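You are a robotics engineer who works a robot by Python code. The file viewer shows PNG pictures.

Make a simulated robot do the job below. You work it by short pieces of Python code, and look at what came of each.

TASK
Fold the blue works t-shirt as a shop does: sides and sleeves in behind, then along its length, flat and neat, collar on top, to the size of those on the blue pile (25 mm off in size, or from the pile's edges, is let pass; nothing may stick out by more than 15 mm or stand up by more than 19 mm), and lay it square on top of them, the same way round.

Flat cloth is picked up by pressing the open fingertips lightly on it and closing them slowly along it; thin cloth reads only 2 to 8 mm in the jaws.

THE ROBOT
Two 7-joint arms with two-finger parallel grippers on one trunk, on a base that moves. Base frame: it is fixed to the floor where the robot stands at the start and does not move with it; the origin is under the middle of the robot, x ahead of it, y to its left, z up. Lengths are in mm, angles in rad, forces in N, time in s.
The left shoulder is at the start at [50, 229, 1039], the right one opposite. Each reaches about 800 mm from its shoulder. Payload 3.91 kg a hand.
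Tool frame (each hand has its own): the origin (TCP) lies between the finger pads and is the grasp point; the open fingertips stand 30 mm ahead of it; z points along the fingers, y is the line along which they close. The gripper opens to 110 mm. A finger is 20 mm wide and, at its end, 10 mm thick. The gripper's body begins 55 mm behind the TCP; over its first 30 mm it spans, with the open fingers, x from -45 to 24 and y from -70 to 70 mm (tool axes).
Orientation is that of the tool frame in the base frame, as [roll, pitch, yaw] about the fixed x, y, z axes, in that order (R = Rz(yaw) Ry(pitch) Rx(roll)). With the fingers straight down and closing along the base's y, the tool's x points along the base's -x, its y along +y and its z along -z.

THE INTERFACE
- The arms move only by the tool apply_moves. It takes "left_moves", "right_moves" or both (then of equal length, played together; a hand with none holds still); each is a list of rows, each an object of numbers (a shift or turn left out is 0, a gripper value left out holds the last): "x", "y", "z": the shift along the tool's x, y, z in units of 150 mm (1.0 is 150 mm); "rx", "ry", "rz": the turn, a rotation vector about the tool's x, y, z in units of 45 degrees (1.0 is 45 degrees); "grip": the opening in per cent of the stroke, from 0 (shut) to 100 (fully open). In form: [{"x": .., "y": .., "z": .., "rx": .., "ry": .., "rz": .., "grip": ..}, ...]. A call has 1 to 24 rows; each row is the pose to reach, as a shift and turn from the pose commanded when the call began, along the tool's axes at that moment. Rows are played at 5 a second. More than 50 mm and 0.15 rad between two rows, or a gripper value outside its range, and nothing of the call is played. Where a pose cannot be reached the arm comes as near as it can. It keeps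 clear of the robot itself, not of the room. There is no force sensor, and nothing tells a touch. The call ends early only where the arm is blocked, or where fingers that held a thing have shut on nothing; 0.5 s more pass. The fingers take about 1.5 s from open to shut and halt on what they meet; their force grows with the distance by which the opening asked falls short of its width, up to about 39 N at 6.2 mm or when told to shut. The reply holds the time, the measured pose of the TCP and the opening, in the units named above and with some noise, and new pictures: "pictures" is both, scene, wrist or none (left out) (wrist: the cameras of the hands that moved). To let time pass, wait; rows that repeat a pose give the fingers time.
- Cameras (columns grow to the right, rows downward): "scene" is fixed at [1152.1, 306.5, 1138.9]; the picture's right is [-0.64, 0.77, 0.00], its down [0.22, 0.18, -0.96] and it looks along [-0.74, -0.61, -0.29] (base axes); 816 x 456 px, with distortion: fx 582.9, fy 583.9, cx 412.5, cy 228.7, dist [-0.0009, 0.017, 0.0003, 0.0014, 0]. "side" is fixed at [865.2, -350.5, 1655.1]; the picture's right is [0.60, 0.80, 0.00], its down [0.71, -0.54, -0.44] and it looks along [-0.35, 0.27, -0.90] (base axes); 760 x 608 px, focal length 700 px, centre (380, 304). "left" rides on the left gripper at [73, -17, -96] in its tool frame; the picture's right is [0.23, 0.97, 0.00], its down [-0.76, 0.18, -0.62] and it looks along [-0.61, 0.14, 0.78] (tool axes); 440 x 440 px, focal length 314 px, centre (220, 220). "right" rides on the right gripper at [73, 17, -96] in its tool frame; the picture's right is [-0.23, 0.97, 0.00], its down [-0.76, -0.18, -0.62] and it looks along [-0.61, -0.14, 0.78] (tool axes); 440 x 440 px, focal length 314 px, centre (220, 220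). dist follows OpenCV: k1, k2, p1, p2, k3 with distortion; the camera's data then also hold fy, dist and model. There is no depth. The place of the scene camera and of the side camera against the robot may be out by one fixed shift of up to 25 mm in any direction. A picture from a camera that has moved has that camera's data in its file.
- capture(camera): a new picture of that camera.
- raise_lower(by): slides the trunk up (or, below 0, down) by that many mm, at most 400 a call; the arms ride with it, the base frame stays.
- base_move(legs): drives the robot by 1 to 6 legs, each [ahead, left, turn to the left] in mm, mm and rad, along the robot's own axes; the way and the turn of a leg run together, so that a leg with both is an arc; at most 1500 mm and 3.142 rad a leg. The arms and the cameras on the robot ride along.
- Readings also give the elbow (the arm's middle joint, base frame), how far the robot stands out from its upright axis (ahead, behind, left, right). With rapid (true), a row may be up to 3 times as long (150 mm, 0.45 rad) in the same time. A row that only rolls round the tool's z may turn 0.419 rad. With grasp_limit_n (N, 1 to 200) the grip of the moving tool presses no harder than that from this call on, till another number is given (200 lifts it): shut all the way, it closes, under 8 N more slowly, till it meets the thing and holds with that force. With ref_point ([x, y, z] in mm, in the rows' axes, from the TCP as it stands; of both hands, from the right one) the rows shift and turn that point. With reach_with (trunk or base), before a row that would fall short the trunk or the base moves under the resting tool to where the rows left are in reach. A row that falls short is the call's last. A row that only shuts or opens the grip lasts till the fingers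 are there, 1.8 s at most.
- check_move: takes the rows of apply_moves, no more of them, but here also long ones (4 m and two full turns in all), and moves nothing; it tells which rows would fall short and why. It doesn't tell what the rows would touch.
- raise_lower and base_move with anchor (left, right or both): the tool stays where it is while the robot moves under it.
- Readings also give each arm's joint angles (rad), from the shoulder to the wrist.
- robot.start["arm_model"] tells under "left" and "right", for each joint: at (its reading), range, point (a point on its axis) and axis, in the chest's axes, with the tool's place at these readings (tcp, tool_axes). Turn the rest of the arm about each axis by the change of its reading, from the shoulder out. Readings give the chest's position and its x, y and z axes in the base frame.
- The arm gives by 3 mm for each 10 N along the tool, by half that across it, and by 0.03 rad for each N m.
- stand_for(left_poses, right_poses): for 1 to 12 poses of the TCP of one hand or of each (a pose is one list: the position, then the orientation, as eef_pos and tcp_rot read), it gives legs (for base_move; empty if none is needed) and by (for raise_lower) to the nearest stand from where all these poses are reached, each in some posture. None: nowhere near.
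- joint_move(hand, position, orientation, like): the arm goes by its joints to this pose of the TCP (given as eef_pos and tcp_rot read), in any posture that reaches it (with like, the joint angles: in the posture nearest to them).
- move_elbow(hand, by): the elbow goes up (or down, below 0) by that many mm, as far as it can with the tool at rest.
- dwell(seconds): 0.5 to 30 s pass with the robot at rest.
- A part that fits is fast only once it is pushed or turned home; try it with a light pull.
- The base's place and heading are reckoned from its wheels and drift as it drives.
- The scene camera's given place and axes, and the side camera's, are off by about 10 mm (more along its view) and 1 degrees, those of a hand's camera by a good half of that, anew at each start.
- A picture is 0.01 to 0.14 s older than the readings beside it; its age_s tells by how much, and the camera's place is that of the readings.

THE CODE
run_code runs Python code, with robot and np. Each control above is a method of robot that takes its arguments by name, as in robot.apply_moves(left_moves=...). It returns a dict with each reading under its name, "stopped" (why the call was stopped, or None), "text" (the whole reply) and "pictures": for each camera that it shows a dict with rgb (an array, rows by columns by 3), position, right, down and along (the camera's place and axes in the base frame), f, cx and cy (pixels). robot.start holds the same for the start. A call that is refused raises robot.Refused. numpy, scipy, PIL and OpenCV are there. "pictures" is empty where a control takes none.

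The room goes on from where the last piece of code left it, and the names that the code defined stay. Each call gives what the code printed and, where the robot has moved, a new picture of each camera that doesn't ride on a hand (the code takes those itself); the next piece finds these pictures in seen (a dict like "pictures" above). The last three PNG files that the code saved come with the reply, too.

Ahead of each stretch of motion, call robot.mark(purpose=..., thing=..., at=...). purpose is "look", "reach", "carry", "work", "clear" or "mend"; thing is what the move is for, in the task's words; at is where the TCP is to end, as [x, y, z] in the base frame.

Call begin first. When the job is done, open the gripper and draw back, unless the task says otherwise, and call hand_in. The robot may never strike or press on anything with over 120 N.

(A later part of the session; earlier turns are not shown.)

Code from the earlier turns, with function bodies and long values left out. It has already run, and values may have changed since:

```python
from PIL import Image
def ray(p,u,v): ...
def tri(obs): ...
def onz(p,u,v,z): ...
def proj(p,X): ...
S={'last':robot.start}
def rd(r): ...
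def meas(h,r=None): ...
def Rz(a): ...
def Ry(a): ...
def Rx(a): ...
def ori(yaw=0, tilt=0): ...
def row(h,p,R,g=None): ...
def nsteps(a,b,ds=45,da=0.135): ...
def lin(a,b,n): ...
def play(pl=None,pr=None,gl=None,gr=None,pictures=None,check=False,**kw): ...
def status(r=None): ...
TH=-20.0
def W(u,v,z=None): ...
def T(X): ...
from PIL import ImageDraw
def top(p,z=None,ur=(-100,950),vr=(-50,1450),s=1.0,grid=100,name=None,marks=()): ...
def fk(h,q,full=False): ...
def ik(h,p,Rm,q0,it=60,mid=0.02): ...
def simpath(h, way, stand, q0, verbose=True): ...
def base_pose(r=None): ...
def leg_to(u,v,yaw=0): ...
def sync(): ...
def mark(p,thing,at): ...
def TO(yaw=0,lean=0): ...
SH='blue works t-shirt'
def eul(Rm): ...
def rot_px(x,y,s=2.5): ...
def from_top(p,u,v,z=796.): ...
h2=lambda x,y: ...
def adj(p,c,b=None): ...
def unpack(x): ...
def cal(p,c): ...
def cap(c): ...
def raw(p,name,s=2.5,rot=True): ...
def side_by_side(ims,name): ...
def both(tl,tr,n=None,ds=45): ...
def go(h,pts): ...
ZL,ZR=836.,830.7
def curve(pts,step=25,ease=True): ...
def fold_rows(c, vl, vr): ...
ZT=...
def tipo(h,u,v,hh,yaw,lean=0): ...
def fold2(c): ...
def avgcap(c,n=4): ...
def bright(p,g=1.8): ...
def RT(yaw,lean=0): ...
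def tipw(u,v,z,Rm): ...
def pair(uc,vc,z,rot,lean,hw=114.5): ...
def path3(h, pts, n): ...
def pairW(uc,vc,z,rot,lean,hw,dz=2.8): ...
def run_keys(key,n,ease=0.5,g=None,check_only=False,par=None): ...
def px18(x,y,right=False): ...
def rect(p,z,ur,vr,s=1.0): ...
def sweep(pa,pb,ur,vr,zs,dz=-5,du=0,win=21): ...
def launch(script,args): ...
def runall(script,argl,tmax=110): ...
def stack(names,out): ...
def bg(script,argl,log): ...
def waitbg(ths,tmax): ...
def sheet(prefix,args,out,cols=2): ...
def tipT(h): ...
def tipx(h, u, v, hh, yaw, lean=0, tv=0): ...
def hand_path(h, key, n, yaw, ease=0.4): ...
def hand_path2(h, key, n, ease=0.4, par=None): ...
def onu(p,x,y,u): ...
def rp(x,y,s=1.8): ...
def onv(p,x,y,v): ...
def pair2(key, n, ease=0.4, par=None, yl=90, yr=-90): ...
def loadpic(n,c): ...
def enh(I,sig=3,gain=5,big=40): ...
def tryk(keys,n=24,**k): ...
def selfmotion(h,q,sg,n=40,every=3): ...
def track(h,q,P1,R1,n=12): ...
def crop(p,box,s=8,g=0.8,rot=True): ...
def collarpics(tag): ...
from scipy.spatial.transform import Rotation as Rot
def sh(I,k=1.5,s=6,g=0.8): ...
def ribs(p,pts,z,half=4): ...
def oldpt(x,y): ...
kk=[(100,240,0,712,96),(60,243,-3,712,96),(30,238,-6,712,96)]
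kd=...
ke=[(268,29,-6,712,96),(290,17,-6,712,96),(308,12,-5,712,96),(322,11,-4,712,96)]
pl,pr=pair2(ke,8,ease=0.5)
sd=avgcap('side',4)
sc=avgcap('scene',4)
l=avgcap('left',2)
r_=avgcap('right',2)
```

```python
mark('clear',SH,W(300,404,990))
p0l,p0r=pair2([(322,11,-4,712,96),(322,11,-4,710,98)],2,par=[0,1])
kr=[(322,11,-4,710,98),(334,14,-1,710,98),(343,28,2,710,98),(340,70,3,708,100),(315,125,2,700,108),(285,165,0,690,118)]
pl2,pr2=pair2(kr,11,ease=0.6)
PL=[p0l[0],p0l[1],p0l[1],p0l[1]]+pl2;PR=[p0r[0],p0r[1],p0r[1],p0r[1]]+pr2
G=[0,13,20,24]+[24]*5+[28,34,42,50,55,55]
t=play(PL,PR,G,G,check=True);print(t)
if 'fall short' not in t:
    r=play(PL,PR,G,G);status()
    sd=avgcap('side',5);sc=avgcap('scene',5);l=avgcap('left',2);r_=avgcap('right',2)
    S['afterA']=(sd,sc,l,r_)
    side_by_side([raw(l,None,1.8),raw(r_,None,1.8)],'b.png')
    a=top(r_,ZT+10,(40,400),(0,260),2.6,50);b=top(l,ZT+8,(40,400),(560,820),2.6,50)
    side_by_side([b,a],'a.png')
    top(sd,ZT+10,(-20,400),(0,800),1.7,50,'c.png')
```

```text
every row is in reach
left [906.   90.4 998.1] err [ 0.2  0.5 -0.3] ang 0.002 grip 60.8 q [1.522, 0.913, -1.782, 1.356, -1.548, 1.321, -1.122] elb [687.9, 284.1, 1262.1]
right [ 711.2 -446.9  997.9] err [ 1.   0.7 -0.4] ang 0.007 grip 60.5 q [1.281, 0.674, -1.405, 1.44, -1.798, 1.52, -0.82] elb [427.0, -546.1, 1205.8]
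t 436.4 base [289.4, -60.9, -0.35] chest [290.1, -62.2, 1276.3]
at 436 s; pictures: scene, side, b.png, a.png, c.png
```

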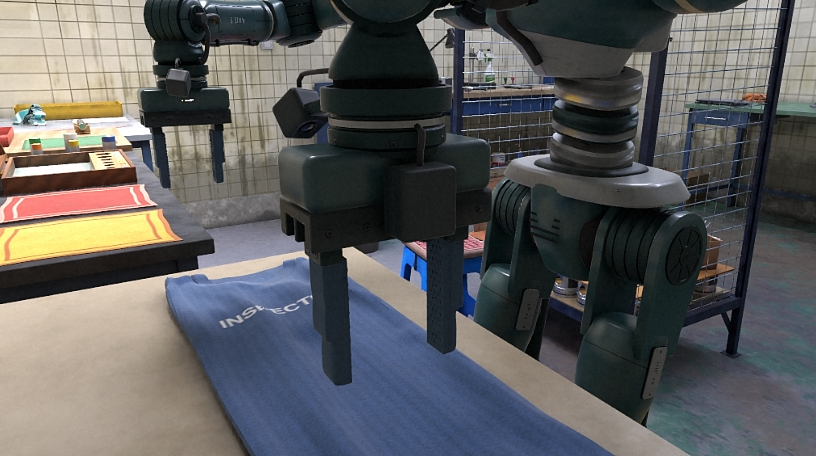

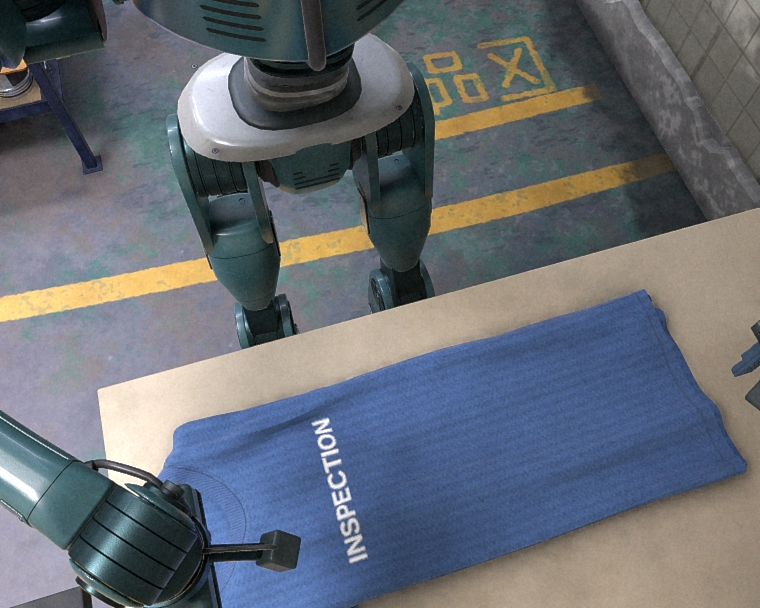

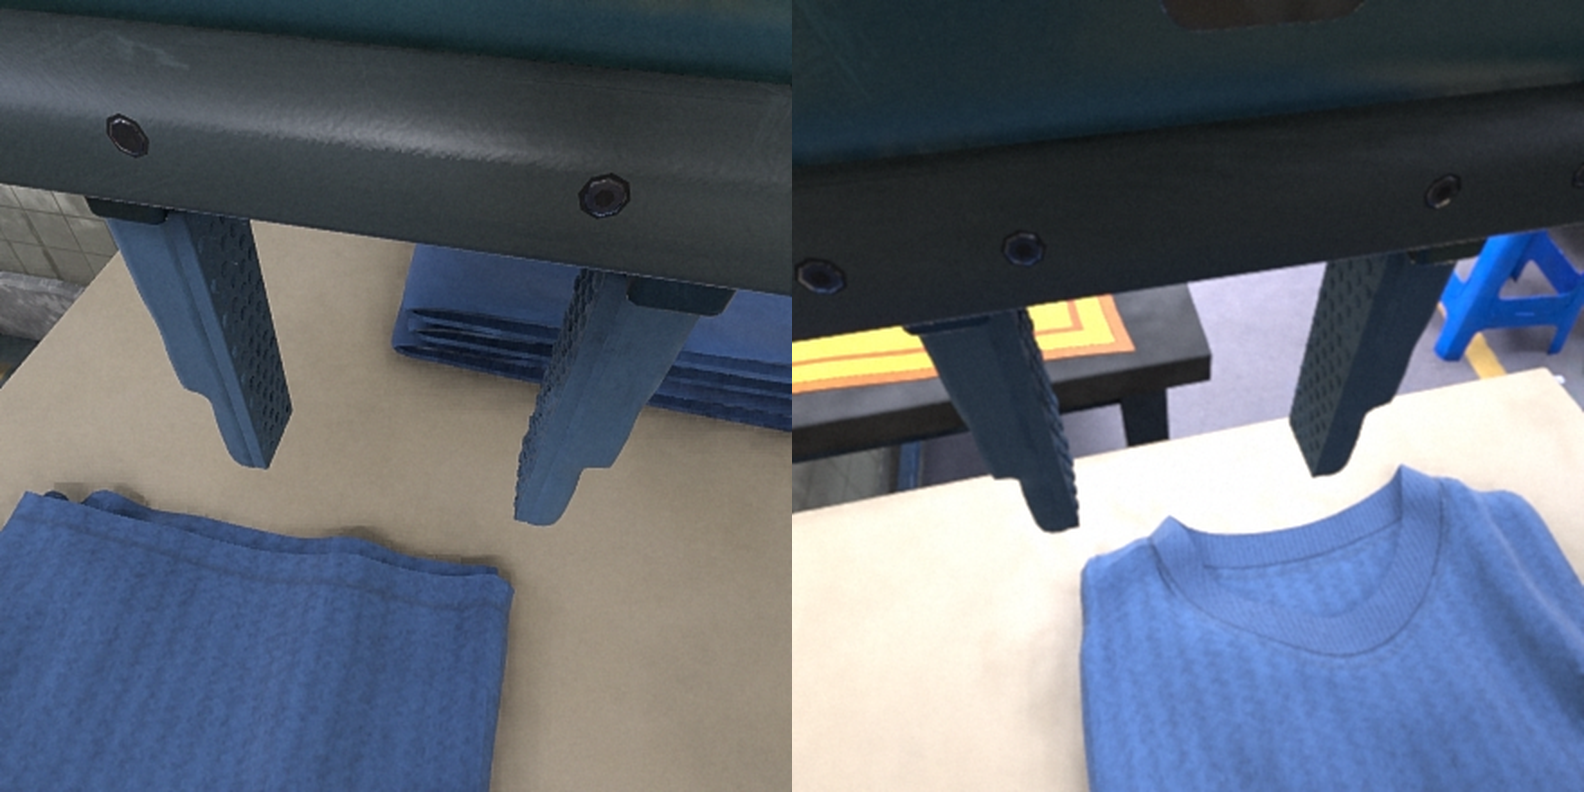

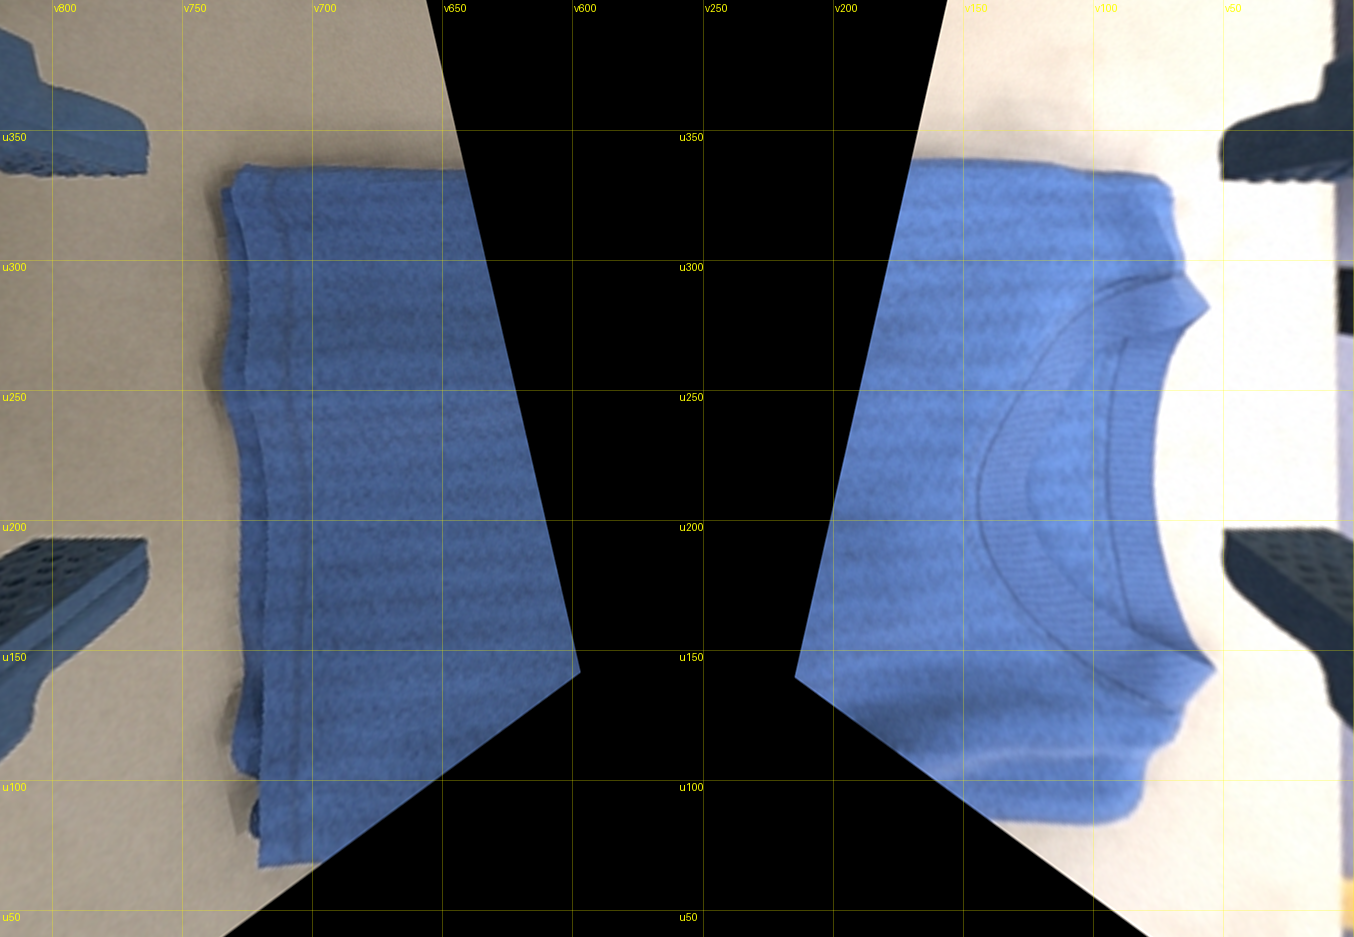

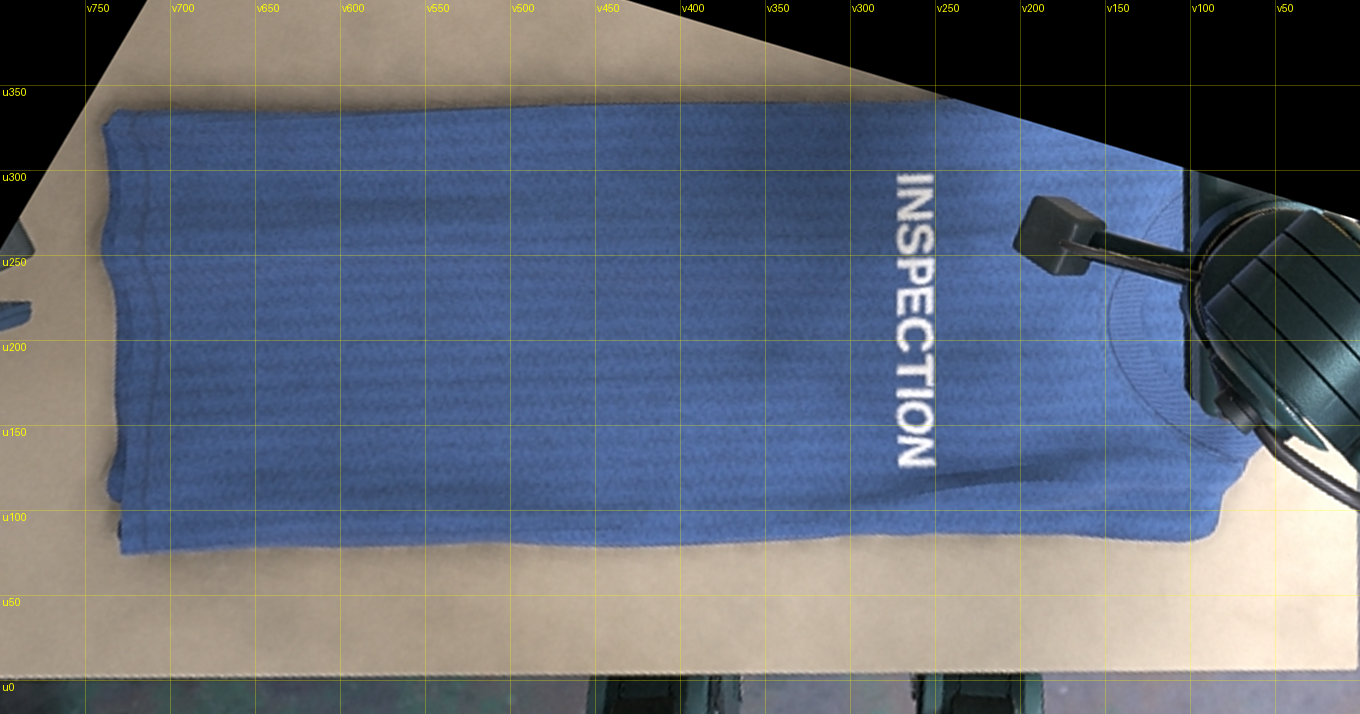

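```python
import os,glob,time
print(os.getcwd(), os.cpu_count())
for f in sorted(glob.glob('*'),key=os.path.getmtime): print(f,os.path.getsize(f),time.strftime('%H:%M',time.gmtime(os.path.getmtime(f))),end='; ')
print();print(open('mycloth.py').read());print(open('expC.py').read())
```

```text
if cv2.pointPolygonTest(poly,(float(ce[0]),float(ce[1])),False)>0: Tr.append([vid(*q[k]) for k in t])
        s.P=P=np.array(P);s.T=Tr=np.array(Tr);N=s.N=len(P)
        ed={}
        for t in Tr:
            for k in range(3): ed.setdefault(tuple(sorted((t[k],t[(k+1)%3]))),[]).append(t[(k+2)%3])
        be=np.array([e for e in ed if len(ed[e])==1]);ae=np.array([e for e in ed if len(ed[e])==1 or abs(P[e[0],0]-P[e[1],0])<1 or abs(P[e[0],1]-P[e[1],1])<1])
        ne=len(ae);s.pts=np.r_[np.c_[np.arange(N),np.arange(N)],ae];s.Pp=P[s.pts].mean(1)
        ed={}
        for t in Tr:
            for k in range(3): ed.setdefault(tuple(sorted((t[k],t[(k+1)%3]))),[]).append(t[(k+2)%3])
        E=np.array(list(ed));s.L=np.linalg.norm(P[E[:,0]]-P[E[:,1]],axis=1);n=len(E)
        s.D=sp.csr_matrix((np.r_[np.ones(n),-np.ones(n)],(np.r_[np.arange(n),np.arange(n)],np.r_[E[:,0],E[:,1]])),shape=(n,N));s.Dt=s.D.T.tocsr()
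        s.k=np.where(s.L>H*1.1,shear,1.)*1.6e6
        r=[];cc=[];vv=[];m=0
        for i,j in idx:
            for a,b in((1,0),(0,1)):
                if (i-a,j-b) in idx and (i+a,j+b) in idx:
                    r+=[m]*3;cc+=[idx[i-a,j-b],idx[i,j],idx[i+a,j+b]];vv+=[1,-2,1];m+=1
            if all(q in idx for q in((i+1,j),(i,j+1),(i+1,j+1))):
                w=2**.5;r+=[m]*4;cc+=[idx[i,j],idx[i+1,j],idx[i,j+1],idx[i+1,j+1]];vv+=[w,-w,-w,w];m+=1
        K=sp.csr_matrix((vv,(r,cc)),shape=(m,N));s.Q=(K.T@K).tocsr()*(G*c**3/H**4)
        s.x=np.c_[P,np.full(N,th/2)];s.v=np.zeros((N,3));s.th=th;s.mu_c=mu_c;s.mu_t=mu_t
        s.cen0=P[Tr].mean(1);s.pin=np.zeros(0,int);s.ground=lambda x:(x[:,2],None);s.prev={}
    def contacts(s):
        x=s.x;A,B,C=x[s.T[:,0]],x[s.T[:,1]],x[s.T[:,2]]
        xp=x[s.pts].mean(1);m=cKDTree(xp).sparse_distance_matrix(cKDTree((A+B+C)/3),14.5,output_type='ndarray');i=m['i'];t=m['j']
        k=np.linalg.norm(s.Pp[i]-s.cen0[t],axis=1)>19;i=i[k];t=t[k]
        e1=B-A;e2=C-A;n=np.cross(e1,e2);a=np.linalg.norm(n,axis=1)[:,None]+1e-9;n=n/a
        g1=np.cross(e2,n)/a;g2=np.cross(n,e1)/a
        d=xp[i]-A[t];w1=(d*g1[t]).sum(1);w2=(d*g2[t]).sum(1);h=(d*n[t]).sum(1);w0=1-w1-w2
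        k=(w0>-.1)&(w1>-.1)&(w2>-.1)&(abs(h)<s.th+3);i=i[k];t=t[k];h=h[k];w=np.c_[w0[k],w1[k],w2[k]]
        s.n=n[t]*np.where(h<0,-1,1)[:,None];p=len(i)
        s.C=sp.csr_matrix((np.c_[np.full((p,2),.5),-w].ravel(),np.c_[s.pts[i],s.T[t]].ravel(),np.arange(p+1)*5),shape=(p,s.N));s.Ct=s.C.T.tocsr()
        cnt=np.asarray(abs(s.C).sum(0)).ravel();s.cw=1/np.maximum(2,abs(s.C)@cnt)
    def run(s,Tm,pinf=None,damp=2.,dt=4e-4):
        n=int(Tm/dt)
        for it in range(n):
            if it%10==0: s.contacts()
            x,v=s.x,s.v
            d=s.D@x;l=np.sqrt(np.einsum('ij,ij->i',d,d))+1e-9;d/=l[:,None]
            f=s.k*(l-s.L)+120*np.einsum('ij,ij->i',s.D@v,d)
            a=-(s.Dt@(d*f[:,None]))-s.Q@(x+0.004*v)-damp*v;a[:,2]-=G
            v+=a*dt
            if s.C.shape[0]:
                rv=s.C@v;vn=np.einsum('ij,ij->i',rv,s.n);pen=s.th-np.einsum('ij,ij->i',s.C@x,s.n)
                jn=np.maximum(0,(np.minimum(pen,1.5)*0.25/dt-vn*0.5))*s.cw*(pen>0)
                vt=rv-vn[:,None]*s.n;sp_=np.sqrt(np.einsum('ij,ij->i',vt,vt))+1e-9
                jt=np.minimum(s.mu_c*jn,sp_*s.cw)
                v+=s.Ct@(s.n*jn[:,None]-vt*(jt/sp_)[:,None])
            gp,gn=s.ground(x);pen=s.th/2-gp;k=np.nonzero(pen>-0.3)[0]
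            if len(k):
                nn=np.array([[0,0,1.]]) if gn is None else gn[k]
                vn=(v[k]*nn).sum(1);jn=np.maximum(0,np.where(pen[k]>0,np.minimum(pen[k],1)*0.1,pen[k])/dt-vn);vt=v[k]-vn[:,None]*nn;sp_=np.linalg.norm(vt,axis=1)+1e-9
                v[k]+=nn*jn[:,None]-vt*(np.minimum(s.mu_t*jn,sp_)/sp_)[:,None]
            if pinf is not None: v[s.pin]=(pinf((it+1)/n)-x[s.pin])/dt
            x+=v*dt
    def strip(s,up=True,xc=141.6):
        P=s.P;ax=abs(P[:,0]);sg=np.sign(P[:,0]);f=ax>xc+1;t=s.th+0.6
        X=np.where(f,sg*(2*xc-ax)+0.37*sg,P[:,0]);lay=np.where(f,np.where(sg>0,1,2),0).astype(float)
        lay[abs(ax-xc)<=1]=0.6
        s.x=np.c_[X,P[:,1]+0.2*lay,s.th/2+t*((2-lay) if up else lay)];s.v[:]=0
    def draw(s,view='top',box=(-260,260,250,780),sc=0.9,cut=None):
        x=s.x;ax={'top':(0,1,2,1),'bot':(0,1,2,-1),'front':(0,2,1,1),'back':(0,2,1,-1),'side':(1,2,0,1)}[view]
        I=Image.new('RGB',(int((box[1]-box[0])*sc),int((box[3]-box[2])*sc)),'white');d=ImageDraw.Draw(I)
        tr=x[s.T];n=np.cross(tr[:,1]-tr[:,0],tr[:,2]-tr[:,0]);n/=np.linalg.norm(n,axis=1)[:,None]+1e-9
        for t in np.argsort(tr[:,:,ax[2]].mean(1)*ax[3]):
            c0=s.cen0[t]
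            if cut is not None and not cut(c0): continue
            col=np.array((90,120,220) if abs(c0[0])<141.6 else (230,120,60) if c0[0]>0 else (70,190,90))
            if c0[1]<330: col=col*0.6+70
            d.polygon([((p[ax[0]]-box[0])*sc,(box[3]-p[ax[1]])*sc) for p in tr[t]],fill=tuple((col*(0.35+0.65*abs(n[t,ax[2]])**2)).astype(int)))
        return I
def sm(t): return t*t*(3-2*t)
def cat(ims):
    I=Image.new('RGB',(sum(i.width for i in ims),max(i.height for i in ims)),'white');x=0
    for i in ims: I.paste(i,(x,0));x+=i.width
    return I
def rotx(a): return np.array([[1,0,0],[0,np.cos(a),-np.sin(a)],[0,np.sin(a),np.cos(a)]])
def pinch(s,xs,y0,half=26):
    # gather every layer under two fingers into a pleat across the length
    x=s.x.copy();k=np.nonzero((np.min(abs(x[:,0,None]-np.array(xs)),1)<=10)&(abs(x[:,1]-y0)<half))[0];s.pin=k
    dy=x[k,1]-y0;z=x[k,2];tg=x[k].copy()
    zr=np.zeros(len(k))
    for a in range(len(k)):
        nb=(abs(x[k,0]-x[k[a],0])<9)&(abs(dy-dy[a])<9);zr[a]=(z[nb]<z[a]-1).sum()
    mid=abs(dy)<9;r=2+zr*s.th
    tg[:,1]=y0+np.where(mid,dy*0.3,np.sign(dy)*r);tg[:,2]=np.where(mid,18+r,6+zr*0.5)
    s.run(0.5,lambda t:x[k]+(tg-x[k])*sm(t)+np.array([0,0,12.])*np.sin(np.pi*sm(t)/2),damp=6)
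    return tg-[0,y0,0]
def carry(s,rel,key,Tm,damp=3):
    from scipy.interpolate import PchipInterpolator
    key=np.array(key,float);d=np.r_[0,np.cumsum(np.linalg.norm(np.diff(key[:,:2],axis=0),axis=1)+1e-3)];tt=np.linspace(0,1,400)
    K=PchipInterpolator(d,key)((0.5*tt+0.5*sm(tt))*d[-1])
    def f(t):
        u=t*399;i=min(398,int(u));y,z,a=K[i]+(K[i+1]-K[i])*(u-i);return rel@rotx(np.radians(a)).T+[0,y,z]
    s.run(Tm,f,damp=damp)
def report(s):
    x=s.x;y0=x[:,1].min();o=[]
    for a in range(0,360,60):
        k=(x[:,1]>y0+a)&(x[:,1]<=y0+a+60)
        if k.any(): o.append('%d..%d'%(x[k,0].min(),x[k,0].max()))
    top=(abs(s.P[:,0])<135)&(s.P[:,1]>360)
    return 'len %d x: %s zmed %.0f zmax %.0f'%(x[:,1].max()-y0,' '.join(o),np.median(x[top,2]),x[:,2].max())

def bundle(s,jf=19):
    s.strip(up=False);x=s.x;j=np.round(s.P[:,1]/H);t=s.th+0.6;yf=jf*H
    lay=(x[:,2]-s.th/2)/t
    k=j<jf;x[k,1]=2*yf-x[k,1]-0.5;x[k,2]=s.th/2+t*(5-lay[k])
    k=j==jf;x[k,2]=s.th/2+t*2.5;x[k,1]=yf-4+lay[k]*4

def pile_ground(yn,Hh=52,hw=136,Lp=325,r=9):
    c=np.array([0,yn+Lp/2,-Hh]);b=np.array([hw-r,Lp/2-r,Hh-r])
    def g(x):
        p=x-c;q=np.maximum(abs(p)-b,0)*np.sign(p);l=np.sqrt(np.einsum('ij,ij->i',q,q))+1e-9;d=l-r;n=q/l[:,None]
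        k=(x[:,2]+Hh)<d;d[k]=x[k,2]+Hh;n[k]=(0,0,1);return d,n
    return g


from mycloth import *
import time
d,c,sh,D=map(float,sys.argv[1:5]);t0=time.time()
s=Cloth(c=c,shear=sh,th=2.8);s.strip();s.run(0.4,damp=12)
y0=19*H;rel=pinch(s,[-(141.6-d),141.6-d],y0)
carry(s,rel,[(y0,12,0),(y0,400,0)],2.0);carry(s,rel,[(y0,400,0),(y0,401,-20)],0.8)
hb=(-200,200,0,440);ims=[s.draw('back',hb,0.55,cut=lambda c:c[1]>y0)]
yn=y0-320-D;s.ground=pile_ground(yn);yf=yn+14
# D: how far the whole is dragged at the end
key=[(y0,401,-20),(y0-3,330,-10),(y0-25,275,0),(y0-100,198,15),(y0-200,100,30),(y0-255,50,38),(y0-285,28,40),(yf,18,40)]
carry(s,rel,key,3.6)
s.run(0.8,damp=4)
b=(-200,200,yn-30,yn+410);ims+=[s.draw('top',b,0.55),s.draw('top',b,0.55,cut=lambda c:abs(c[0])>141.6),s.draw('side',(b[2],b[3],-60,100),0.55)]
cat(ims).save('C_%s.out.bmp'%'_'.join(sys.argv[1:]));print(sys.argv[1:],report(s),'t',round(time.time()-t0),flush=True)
at 436 s; pictures: none, as the robot has not moved
```

```python
print(os.cpu_count())
fs=sorted(glob.glob('*'),key=os.path.getmtime)
print('; '.join('%s %s'%(f,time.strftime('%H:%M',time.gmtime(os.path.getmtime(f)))) for f in fs))
print(list(S.keys()))
for f in glob.glob('*.log')+glob.glob('*.txt'): print(f,open(f).read()[-1500:])
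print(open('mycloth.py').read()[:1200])
```

```text
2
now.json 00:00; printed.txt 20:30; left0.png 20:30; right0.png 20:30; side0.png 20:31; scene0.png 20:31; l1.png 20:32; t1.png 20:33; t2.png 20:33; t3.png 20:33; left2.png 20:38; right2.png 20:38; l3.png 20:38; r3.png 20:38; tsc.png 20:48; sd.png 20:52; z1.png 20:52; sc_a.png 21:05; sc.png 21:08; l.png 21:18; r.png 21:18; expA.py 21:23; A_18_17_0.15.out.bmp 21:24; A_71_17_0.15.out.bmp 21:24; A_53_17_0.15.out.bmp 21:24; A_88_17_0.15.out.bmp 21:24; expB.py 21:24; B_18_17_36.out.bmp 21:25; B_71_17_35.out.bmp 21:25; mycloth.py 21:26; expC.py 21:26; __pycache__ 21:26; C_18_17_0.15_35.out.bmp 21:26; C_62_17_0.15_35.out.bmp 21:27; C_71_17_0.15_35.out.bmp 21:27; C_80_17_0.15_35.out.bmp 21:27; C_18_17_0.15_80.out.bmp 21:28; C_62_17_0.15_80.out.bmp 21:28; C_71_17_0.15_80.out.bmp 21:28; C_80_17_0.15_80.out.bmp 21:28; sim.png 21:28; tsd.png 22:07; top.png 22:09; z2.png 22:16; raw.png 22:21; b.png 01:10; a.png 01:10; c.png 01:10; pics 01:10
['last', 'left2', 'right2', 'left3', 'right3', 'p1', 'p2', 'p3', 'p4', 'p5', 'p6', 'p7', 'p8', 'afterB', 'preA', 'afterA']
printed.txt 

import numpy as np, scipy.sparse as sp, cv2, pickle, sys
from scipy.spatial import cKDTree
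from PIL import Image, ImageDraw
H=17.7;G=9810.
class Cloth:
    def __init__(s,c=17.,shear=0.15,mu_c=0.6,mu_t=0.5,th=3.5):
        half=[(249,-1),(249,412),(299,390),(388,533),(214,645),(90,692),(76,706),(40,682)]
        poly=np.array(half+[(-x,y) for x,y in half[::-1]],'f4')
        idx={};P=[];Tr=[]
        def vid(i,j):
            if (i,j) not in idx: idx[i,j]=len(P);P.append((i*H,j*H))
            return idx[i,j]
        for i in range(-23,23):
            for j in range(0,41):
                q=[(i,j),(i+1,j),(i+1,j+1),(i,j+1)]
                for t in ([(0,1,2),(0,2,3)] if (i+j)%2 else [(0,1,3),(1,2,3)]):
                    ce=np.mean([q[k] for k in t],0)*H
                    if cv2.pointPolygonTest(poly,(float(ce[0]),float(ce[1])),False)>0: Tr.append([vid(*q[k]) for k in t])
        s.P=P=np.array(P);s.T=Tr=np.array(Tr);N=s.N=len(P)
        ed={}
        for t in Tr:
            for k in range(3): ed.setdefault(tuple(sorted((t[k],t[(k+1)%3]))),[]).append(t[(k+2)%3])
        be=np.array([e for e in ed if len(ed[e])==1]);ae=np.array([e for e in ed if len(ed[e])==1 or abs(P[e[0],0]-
at 436 s; pictures: none, as the robot has not moved
```

```python
ims=[Image.open('C_%s_17_0.15_%s.out.bmp'%(d,D)) for D in (35,80) for d in (18,62,71,80)]
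w,h=ims[0].size;I=Image.new('RGB',(2*w,4*h),'white')
for i,m in enumerate(ims): I.paste(m,((i//4)*w,(i%4)*h))
I.save('a.png');print(I.size, os.listdir('pics')[:5],len(os.listdir('pics')))
for h_ in('left','right'): print([j['range'] for j in robot.start['arm_model'][h_]['joints']] if 'joints' in robot.start['arm_model'][h_] else robot.start['arm_model'][h_])
```

```text
(1804, 968) ['213_right.png', '738_right.png', '946_side.json', '813_left.json', '321_left.json'] 2056
{'at': [2.29598, 0.355, -1.81619, 1.41686, -0.91159, 1.7078, -2.12023], 'range': [[-1.15192, 2.96706], [-0.40143, 2.56563], [-2.56563, 2.56563], [0.03491, 2.51327], [-2.86234, 2.86234], [-2.00713, 2.00713], [-3.00197, 3.00197]], 'point': [[50.0, 164.6, 0.0], [50.0, 229.0, 0.0], [115.3, 261.3, 57.8], [275.8, 318.5, 193.6], [338.0, 247.0, 218.9], [443.3, 74.5, 246.8], [443.3, 74.6, 191.8]], 'axis': [[0.0, -1.0, 0.0], [-0.6633, 0.0, 0.7484], [-0.7017, -0.3475, -0.6219], [0.5802, 0.2278, -0.782], [-0.5161, 0.8455, -0.1366], [0.8534, 0.5212, 0.0018], [-0.0015, -0.001, 1.0]], 'slides': [False, False, False, False, False, False, False], 'tcp': [443.5, 74.7, 56.8], 'tool_axes': [[-1.0, 0.0012, -0.0015], [0.0012, 1.0, 0.001], [0.0015, 0.001, -1.0]]}
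{'at': [-0.27873, 2.33595, 0.62779, 1.79176, -0.79971, 1.59907, -2.5501], 'range': [[-1.15192, 2.96706], [-0.40143, 2.56563], [-2.56563, 2.56563], [0.03491, 2.51327], [-2.86234, 2.86234], [-2.00713, 2.00713], [-3.00197, 3.00197]], 'point': [[50.0, -164.6, 0.0], [50.0, -229.0, 0.0], [67.7, -296.1, 61.9], [127.0, -444.5, 210.1], [214.4, -403.5, 227.2], [383.9, -290.2, 234.2], [383.9, -289.7, 179.2]], 'axis': [[0.0, -1.0, 0.0], [-0.9614, 0.0, 0.2751], [0.1905, -0.7213, 0.666], [-0.4042, 0.5606, 0.7228], [0.8311, 0.555, 0.0343], [-0.5556, 0.8314, 0.0087], [0.0002, 0.0106, -0.9999]], 'slides': [False, False, False, False, False, False, False], 'tcp': [384.0, -288.2, 44.3], 'tool_axes': [[-1.0, 0.0024, -0.0002], [0.0024, 0.9999, 0.0106], [0.0002, 0.0106, -0.9999]]}
at 436 s; pictures: a.png
```

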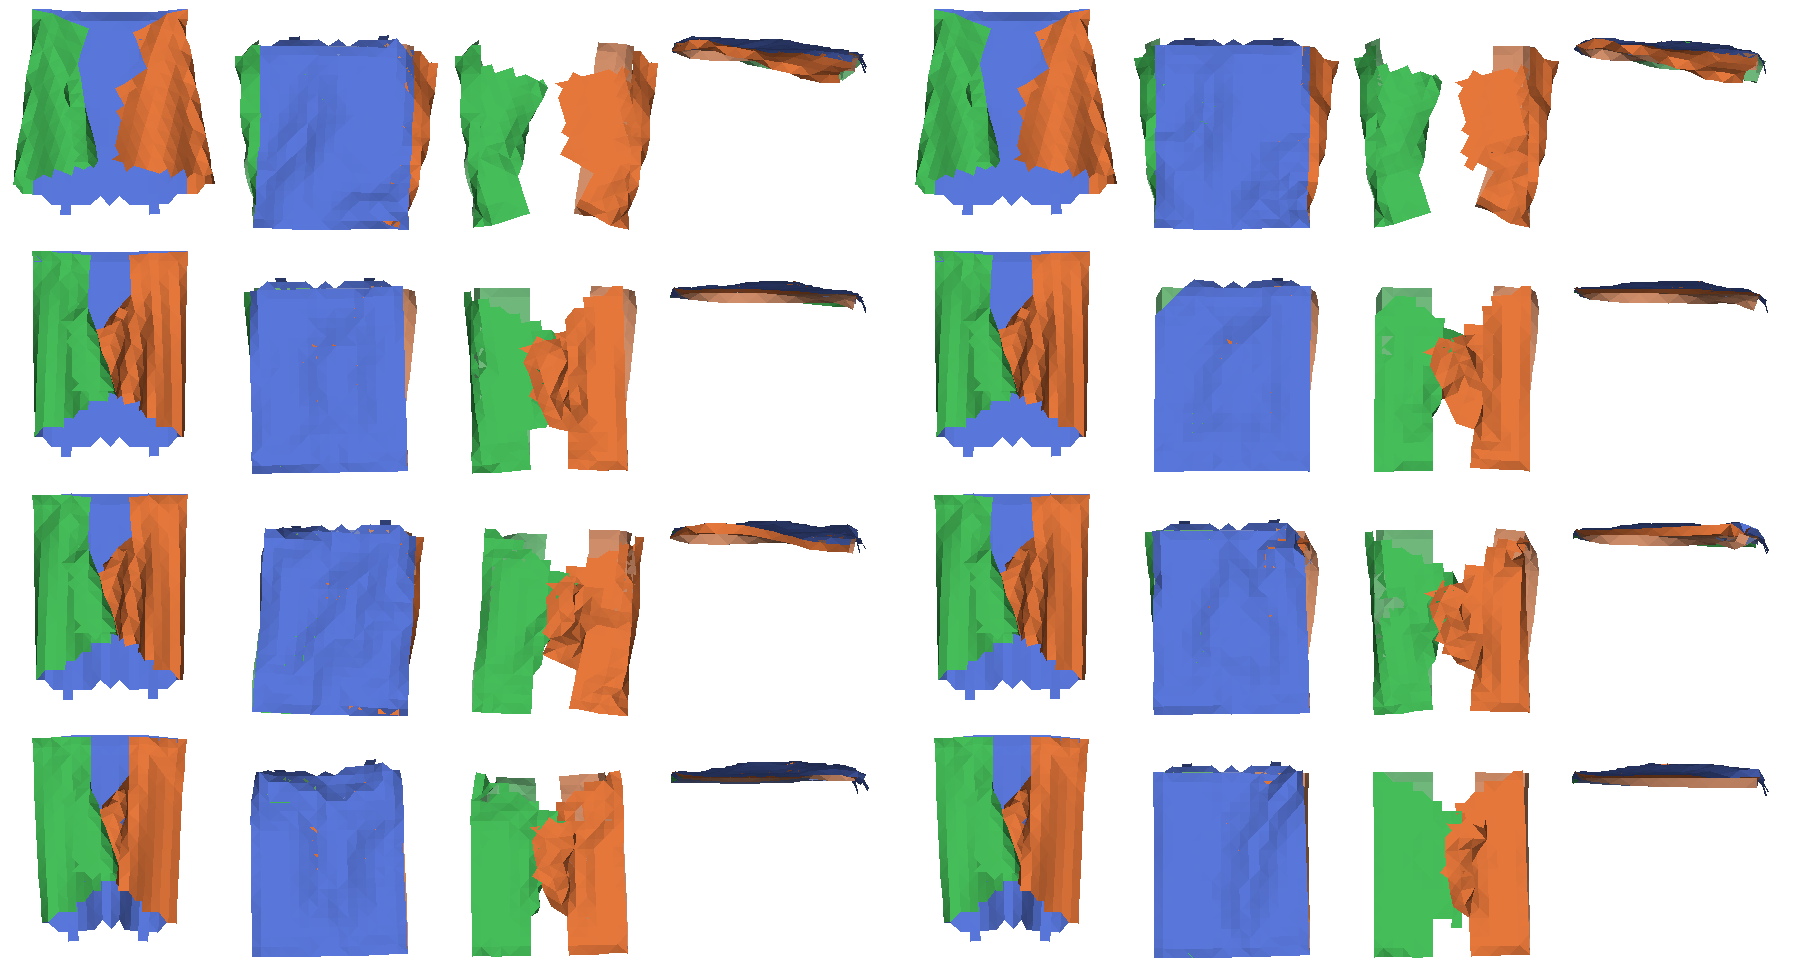

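```python
def pairTt(cu,cv,z,phi,lam,tau,s):
    # table-frame TCP poses of both hands; z = true fingertip height
    out={}
    for h,sg,dz in(('left',1,ZL-30-ZT),('right',-1,ZR-30-ZT)):
        Rm=Rz(phi)@Ry(-lam)@Rx(-sg*tau)@ori(90*sg)
        tip=np.array([cu,cv,z+dz])+Rz(phi)@np.array([0,sg*s/2,0])
        out[h]=(tip-30*Rm[:,2],Rm)
    return out
def pairT(*k):
    o=pairTt(*k);return [(W(*o[h][0]),Rz(TH)@o[h][1]) for h in('left','right')]
def simpair(keys,stand,q0=None,verbose=True):
    res={}
    for h in('left','right'):
        way=[(*pairTt(*k)[h][0],pairTt(*k)[h][1]) for k in keys]
        q=S['last'][h+'_joint angles'] if q0 is None else q0[h]
        res[h],o=simpath(h,way,stand,q,verbose)
    return res
tau,sp=22,108
keysP=[(209,408,960,-90,0,tau,sp+160),(209,408,805,-90,0,tau,sp)]
for st in [(-242.7,337.5,1275,0),(-242.7,337.5,1150,0),(-210,337.5,1200,0),(-215,337.5,1275,-8)]:
    print(st);simpair(keysP,st)
print(robot.stand_for(left_poses=[list(map(float,np.r_[pairT(*keysP[1])[0][0],Rot.from_matrix(pairT(*keysP[1])[0][1]).as_euler('xyz')]))],right_poses=[list(map(float,np.r_[pairT(*keysP[1])[1][0],Rot.from_matrix(pairT(*keysP[1])[1][1]).as_euler('xyz')]))])['text'])
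print(S['last']['text'])
```

```text
(-242.7, 337.5, 1275, 0)
left [354.2 408.  990.8] err 33 worst 33 ang 0.03 margin 0.01 [1.41, -0.23, -1.73, 0.04, -1.33, 1.76, -2.86] elb [ 100.6  477.7 1224.4]
left [274.2 408.  835.8] err 9 worst 20 ang 0.01 margin 0.02 [1.12, -0.23, -1.75, 0.05, -1.4, 1.5, -2.86] elb [  73.   475.4 1142.5]
right [ 63.8 408.  985.5] err 0 worst 0 ang 0.00 margin 0.32 [1.28, -0.0, -1.75, 1.97, -2.26, 1.69, 2.0] elb [ 103.1  129.3 1182.3]
right [143.8 408.  830.5] err 0 worst 0 ang 0.00 margin 0.38 [1.12, -0.03, -1.98, 1.46, -2.42, 1.24, 1.82] elb [  81.7  134.9 1131.8]
(-242.7, 337.5, 1150, 0)
left [354.2 408.  990.8] err 27 worst 27 ang 0.03 margin 0.10 [1.64, -0.09, -1.74, 0.33, -1.21, 1.9, -2.69] elb [ 113.7  518.8 1168.3]
left [274.2 408.  835.8] err 0 worst 2 ang 0.00 margin 0.43 [1.41, 0.1, -1.8, 0.8, -1.27, 1.58, -2.47] elb [ 113.   579.  1096.2]
right [ 63.8 408.  985.5] err 0 worst 0 ang 0.00 margin 0.37 [1.72, -0.02, -1.62, 2.04, -1.8, 1.64, 2.06] elb [ 113.8  134.8 1193.6]
right [143.8 408.  830.5] err 0 worst 0 ang 0.00 margin 0.39 [1.47, -0.01, -1.94, 1.73, -2.12, 1.33, 1.91] elb [ 114.9  129.9 1112.3]
(-210, 337.5, 1200, 0)
left [354.2 408.  990.8] err 0 worst 0 ang 0.00 margin 0.18 [1.55, -0.09, -1.78, 0.36, -1.22, 1.83, -2.68] elb [ 146.7  518.3 1189.9]
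left [274.2 408.  835.8] err 0 worst 0 ang 0.00 margin 0.54 [1.34, 0.16, -1.84, 0.94, -1.3, 1.46, -2.4] elb [ 139.6  596.5 1123.8]
right [ 63.8 408.  985.5] err 0 worst 0 ang 0.00 margin 0.31 [1.56, -0.08, -1.7, 2.1, -1.96, 1.69, 2.18] elb [ 147.5  152.3 1192.9]
right [143.8 408.  830.5] err 0 worst 0 ang 0.00 margin 0.37 [1.33, -0.03, -2.0, 1.73, -2.27, 1.35, 1.98] elb [ 138.3  136.6 1117.9]
(-215, 337.5, 1275, -8)
left [354.2 408.  990.8] err 0 worst 0 ang 0.00 margin 0.34 [1.44, 0.21, -1.75, 0.68, -1.28, 1.66, -2.55] elb [ 174.   559.4 1232.1]
left [274.2 408.  835.8] err 0 worst 0 ang 0.00 margin 0.58 [1.18, 0.29, -1.8, 0.9, -1.39, 1.35, -2.42] elb [ 151.7  587.2 1156. ]
right [ 63.8 408.  985.5] err 0 worst 0 ang 0.00 margin 0.26 [1.23, -0.14, -1.76, 1.95, -2.29, 1.71, 1.95] elb [  94.5  125.4 1170.9]
right [143.8 408.  830.5] err 0 worst 0 ang 0.00 margin 0.26 [1.06, -0.15, -1.98, 1.43, -2.46, 1.26, 1.76] elb [  70.9  129.9 1120.5]
legs: [[75.0, 0.0, 0.0]]
by: -200.0
t: 436.4
left_eef_pos: [906.0, 90.4, 998.1]
left_tcp_rot: [3.141, 0.0, -1.918]
left_grip_width: 60.8
left_joint angles: [1.522, 0.913, -1.782, 1.356, -1.548, 1.321, -1.122]
left_elbow: [687.9, 284.1, 1262.1]
right_eef_pos: [711.2, -446.9, 997.9]
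right_tcp_rot: [3.135, 0.0, 1.222]
right_grip_width: 60.5
right_joint angles: [1.281, 0.674, -1.405, 1.44, -1.798, 1.52, -0.82]
right_elbow: [427.0, -546.1, 1205.8]
left joints allow a turn about the tool's z of: [1.745, -4.014]
right joints allow a turn about the tool's z of: [3.84, -2.094]
trunk travel left (down, up): [-495.0, 8.0]
robot x, y, heading: [289.4, -60.9, -0.35]
stands out: [580.0, 300.0, 530.0, 470.0]
chest position: [290.1, -62.2, 1276.3]
chest axes: [[0.9389, -0.3441, -0.0001], [0.3441, 0.9389, 0.0], [0.0001, 0.0, 1.0]]
at 436 s; pictures: scene, side
```

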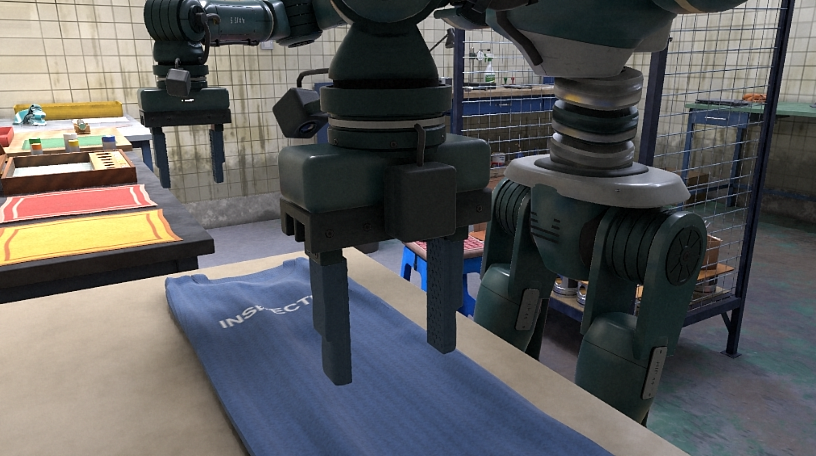

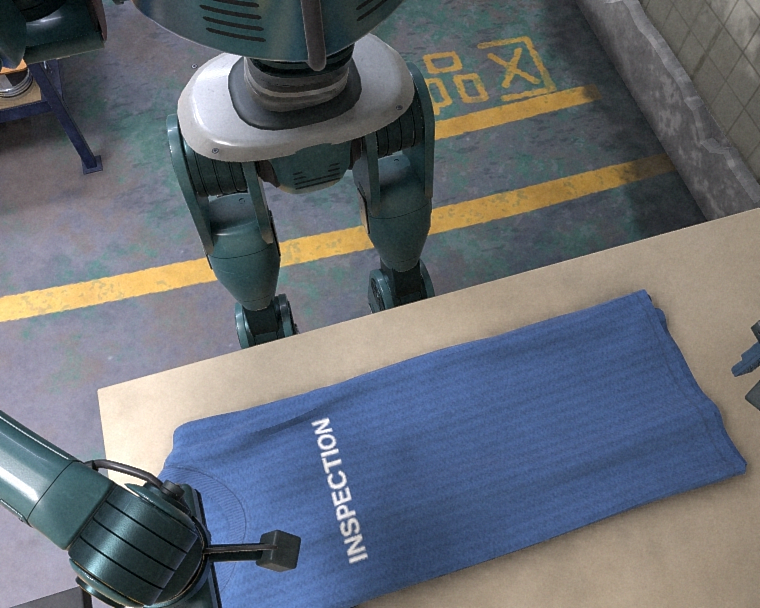

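```python
side_by_side([Image.open('scene0.png').convert('RGB'),Image.open('side0.png').convert('RGB')],'a.png')
print(robot.start['text'][:1500] if 'text' in robot.start else robot.start.keys())
ids=sorted({int(f.split('_')[0]) for f in os.listdir('pics') if f.endswith('scene.png')});print(len(ids),ids[:400])
print(open('pics/946_side.json').read()[:600])
```

```text
t: 0.0
left_eef_pos: [443.6, 74.7, 1095.5]
left_tcp_rot: [3.14, 0.002, 3.14]
left_grip_width: 110.0
left_joint angles: [2.295, 0.354, -1.817, 1.417, -0.911, 1.709, -2.121]
left_elbow: [276.0, 319.1, 1232.1]
right_eef_pos: [384.0, -288.4, 1082.9]
right_tcp_rot: [3.131, 0.0, 3.14]
right_grip_width: 110.0
right_joint angles: [-0.279, 2.335, 0.628, 1.792, -0.799, 1.599, -2.55]
right_elbow: [126.9, -444.1, 1249.1]
trunk travel left (down, up): [-259.0, 244.0]
robot x, y, heading: [-0.9, 2.4, -0.001]
stands out: [490.0, 300.0, 390.0, 520.0]
chest position: [-0.2, -0.0, 1038.8]
chest axes: [[1.0, 0.0, 0.0], [0.0, 1.0, 0.0], [0.0, 0.0, 1.0]]
272 [0, 1, 5, 7, 10, 12, 15, 20, 25, 29, 33, 36, 43, 45, 51, 52, 57, 62, 67, 68, 73, 74, 75, 76, 82, 86, 93, 94, 95, 96, 99, 104, 108, 112, 115, 119, 120, 125, 126, 127, 136, 147, 155, 162, 173, 180, 186, 191, 192, 195, 206, 208, 215, 221, 228, 234, 237, 240, 243, 244, 249, 250, 253, 254, 257, 265, 266, 267, 273, 281, 292, 293, 294, 295, 296, 307, 312, 316, 317, 318, 329, 336, 337, 338, 339, 340, 346, 352, 358, 364, 365, 366, 367, 377, 378, 379, 386, 397, 416, 422, 423, 424, 429, 442, 460, 464, 465, 466, 471, 472, 478, 483, 520, 524, 537, 541, 547, 548, 549, 554, 560, 561, 562, 570, 588, 589, 590, 591, 592, 593, 594, 595, 596, 609, 610, 611, 612, 613, 614, 615, 628, 654, 655, 657, 671, 680, 687, 688, 689, 690, 691, 696, 704, 705, 706, 707, 708, 713, 720, 721, 722, 723, 724, 729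, 731, 752, 791, 792, 793, 794, 795, 796, 797, 798, 800, 808, 809, 810, 811, 812, 817, 824, 825, 826, 827, 828, 833, 852, 853, 854, 855, 856, 873, 875, 877, 884, 885, 886, 887, 888, 905, 913, 914, 915, 916, 917, 942, 956, 965, 1000, 1007, 1010, 1011, 1016, 1020, 1021, 1022, 1026, 1031, 1032, 1035, 1040, 1041, 1042, 1045, 1051, 1052, 1053, 1056, 1064, 1065, 1066, 1067, 1068, 1073, 1079, 1080, 1081, 1082, 1083, 1090, 1103, 1109, 1112, 1119, 1125, 1126, 1127, 1128, 1133, 1141, 1142, 1143, 1144, 1145, 1152, 1153, 1154, 1155, 1160, 1167, 1168, 1169, 1170, 1175, 1183, 1184, 1185, 1186, 1187, 1192, 1194]
{"position": [865.2, -350.5, 1655.1], "right": [0.6045, 0.7966, 0.0], "down": [0.7137, -0.5416, -0.4442], "along": [-0.3538, 0.2685, -0.8959], "f": 700.0, "cx": 380.0, "cy": 304.0, "age_s": 0.066}
at 436 s; pictures: none, as the robot has not moved
```

```python
sel=[0,25,51,73,93,104,119,126,136,147,155,162,173,180,186,191,206,221,240,265]
I=Image.new('RGB',(4*480,5*268))
for i,n in enumerate(sel):
    m=Image.open('pics/%03d_scene.png'%n).convert('RGB').resize((480,268),Image.LANCZOS);ImageDraw.Draw(m).text((4,4),str(n),fill=(255,0,0));I.paste(m,((i%4)*480,(i//4)*268))
I.save('b.png')
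side_by_side([Image.open('scene0.png').convert('RGB'),Image.open('side0.png').convert('RGB')],'a.png')
```

```text
at 436 s; pictures: b.png
```

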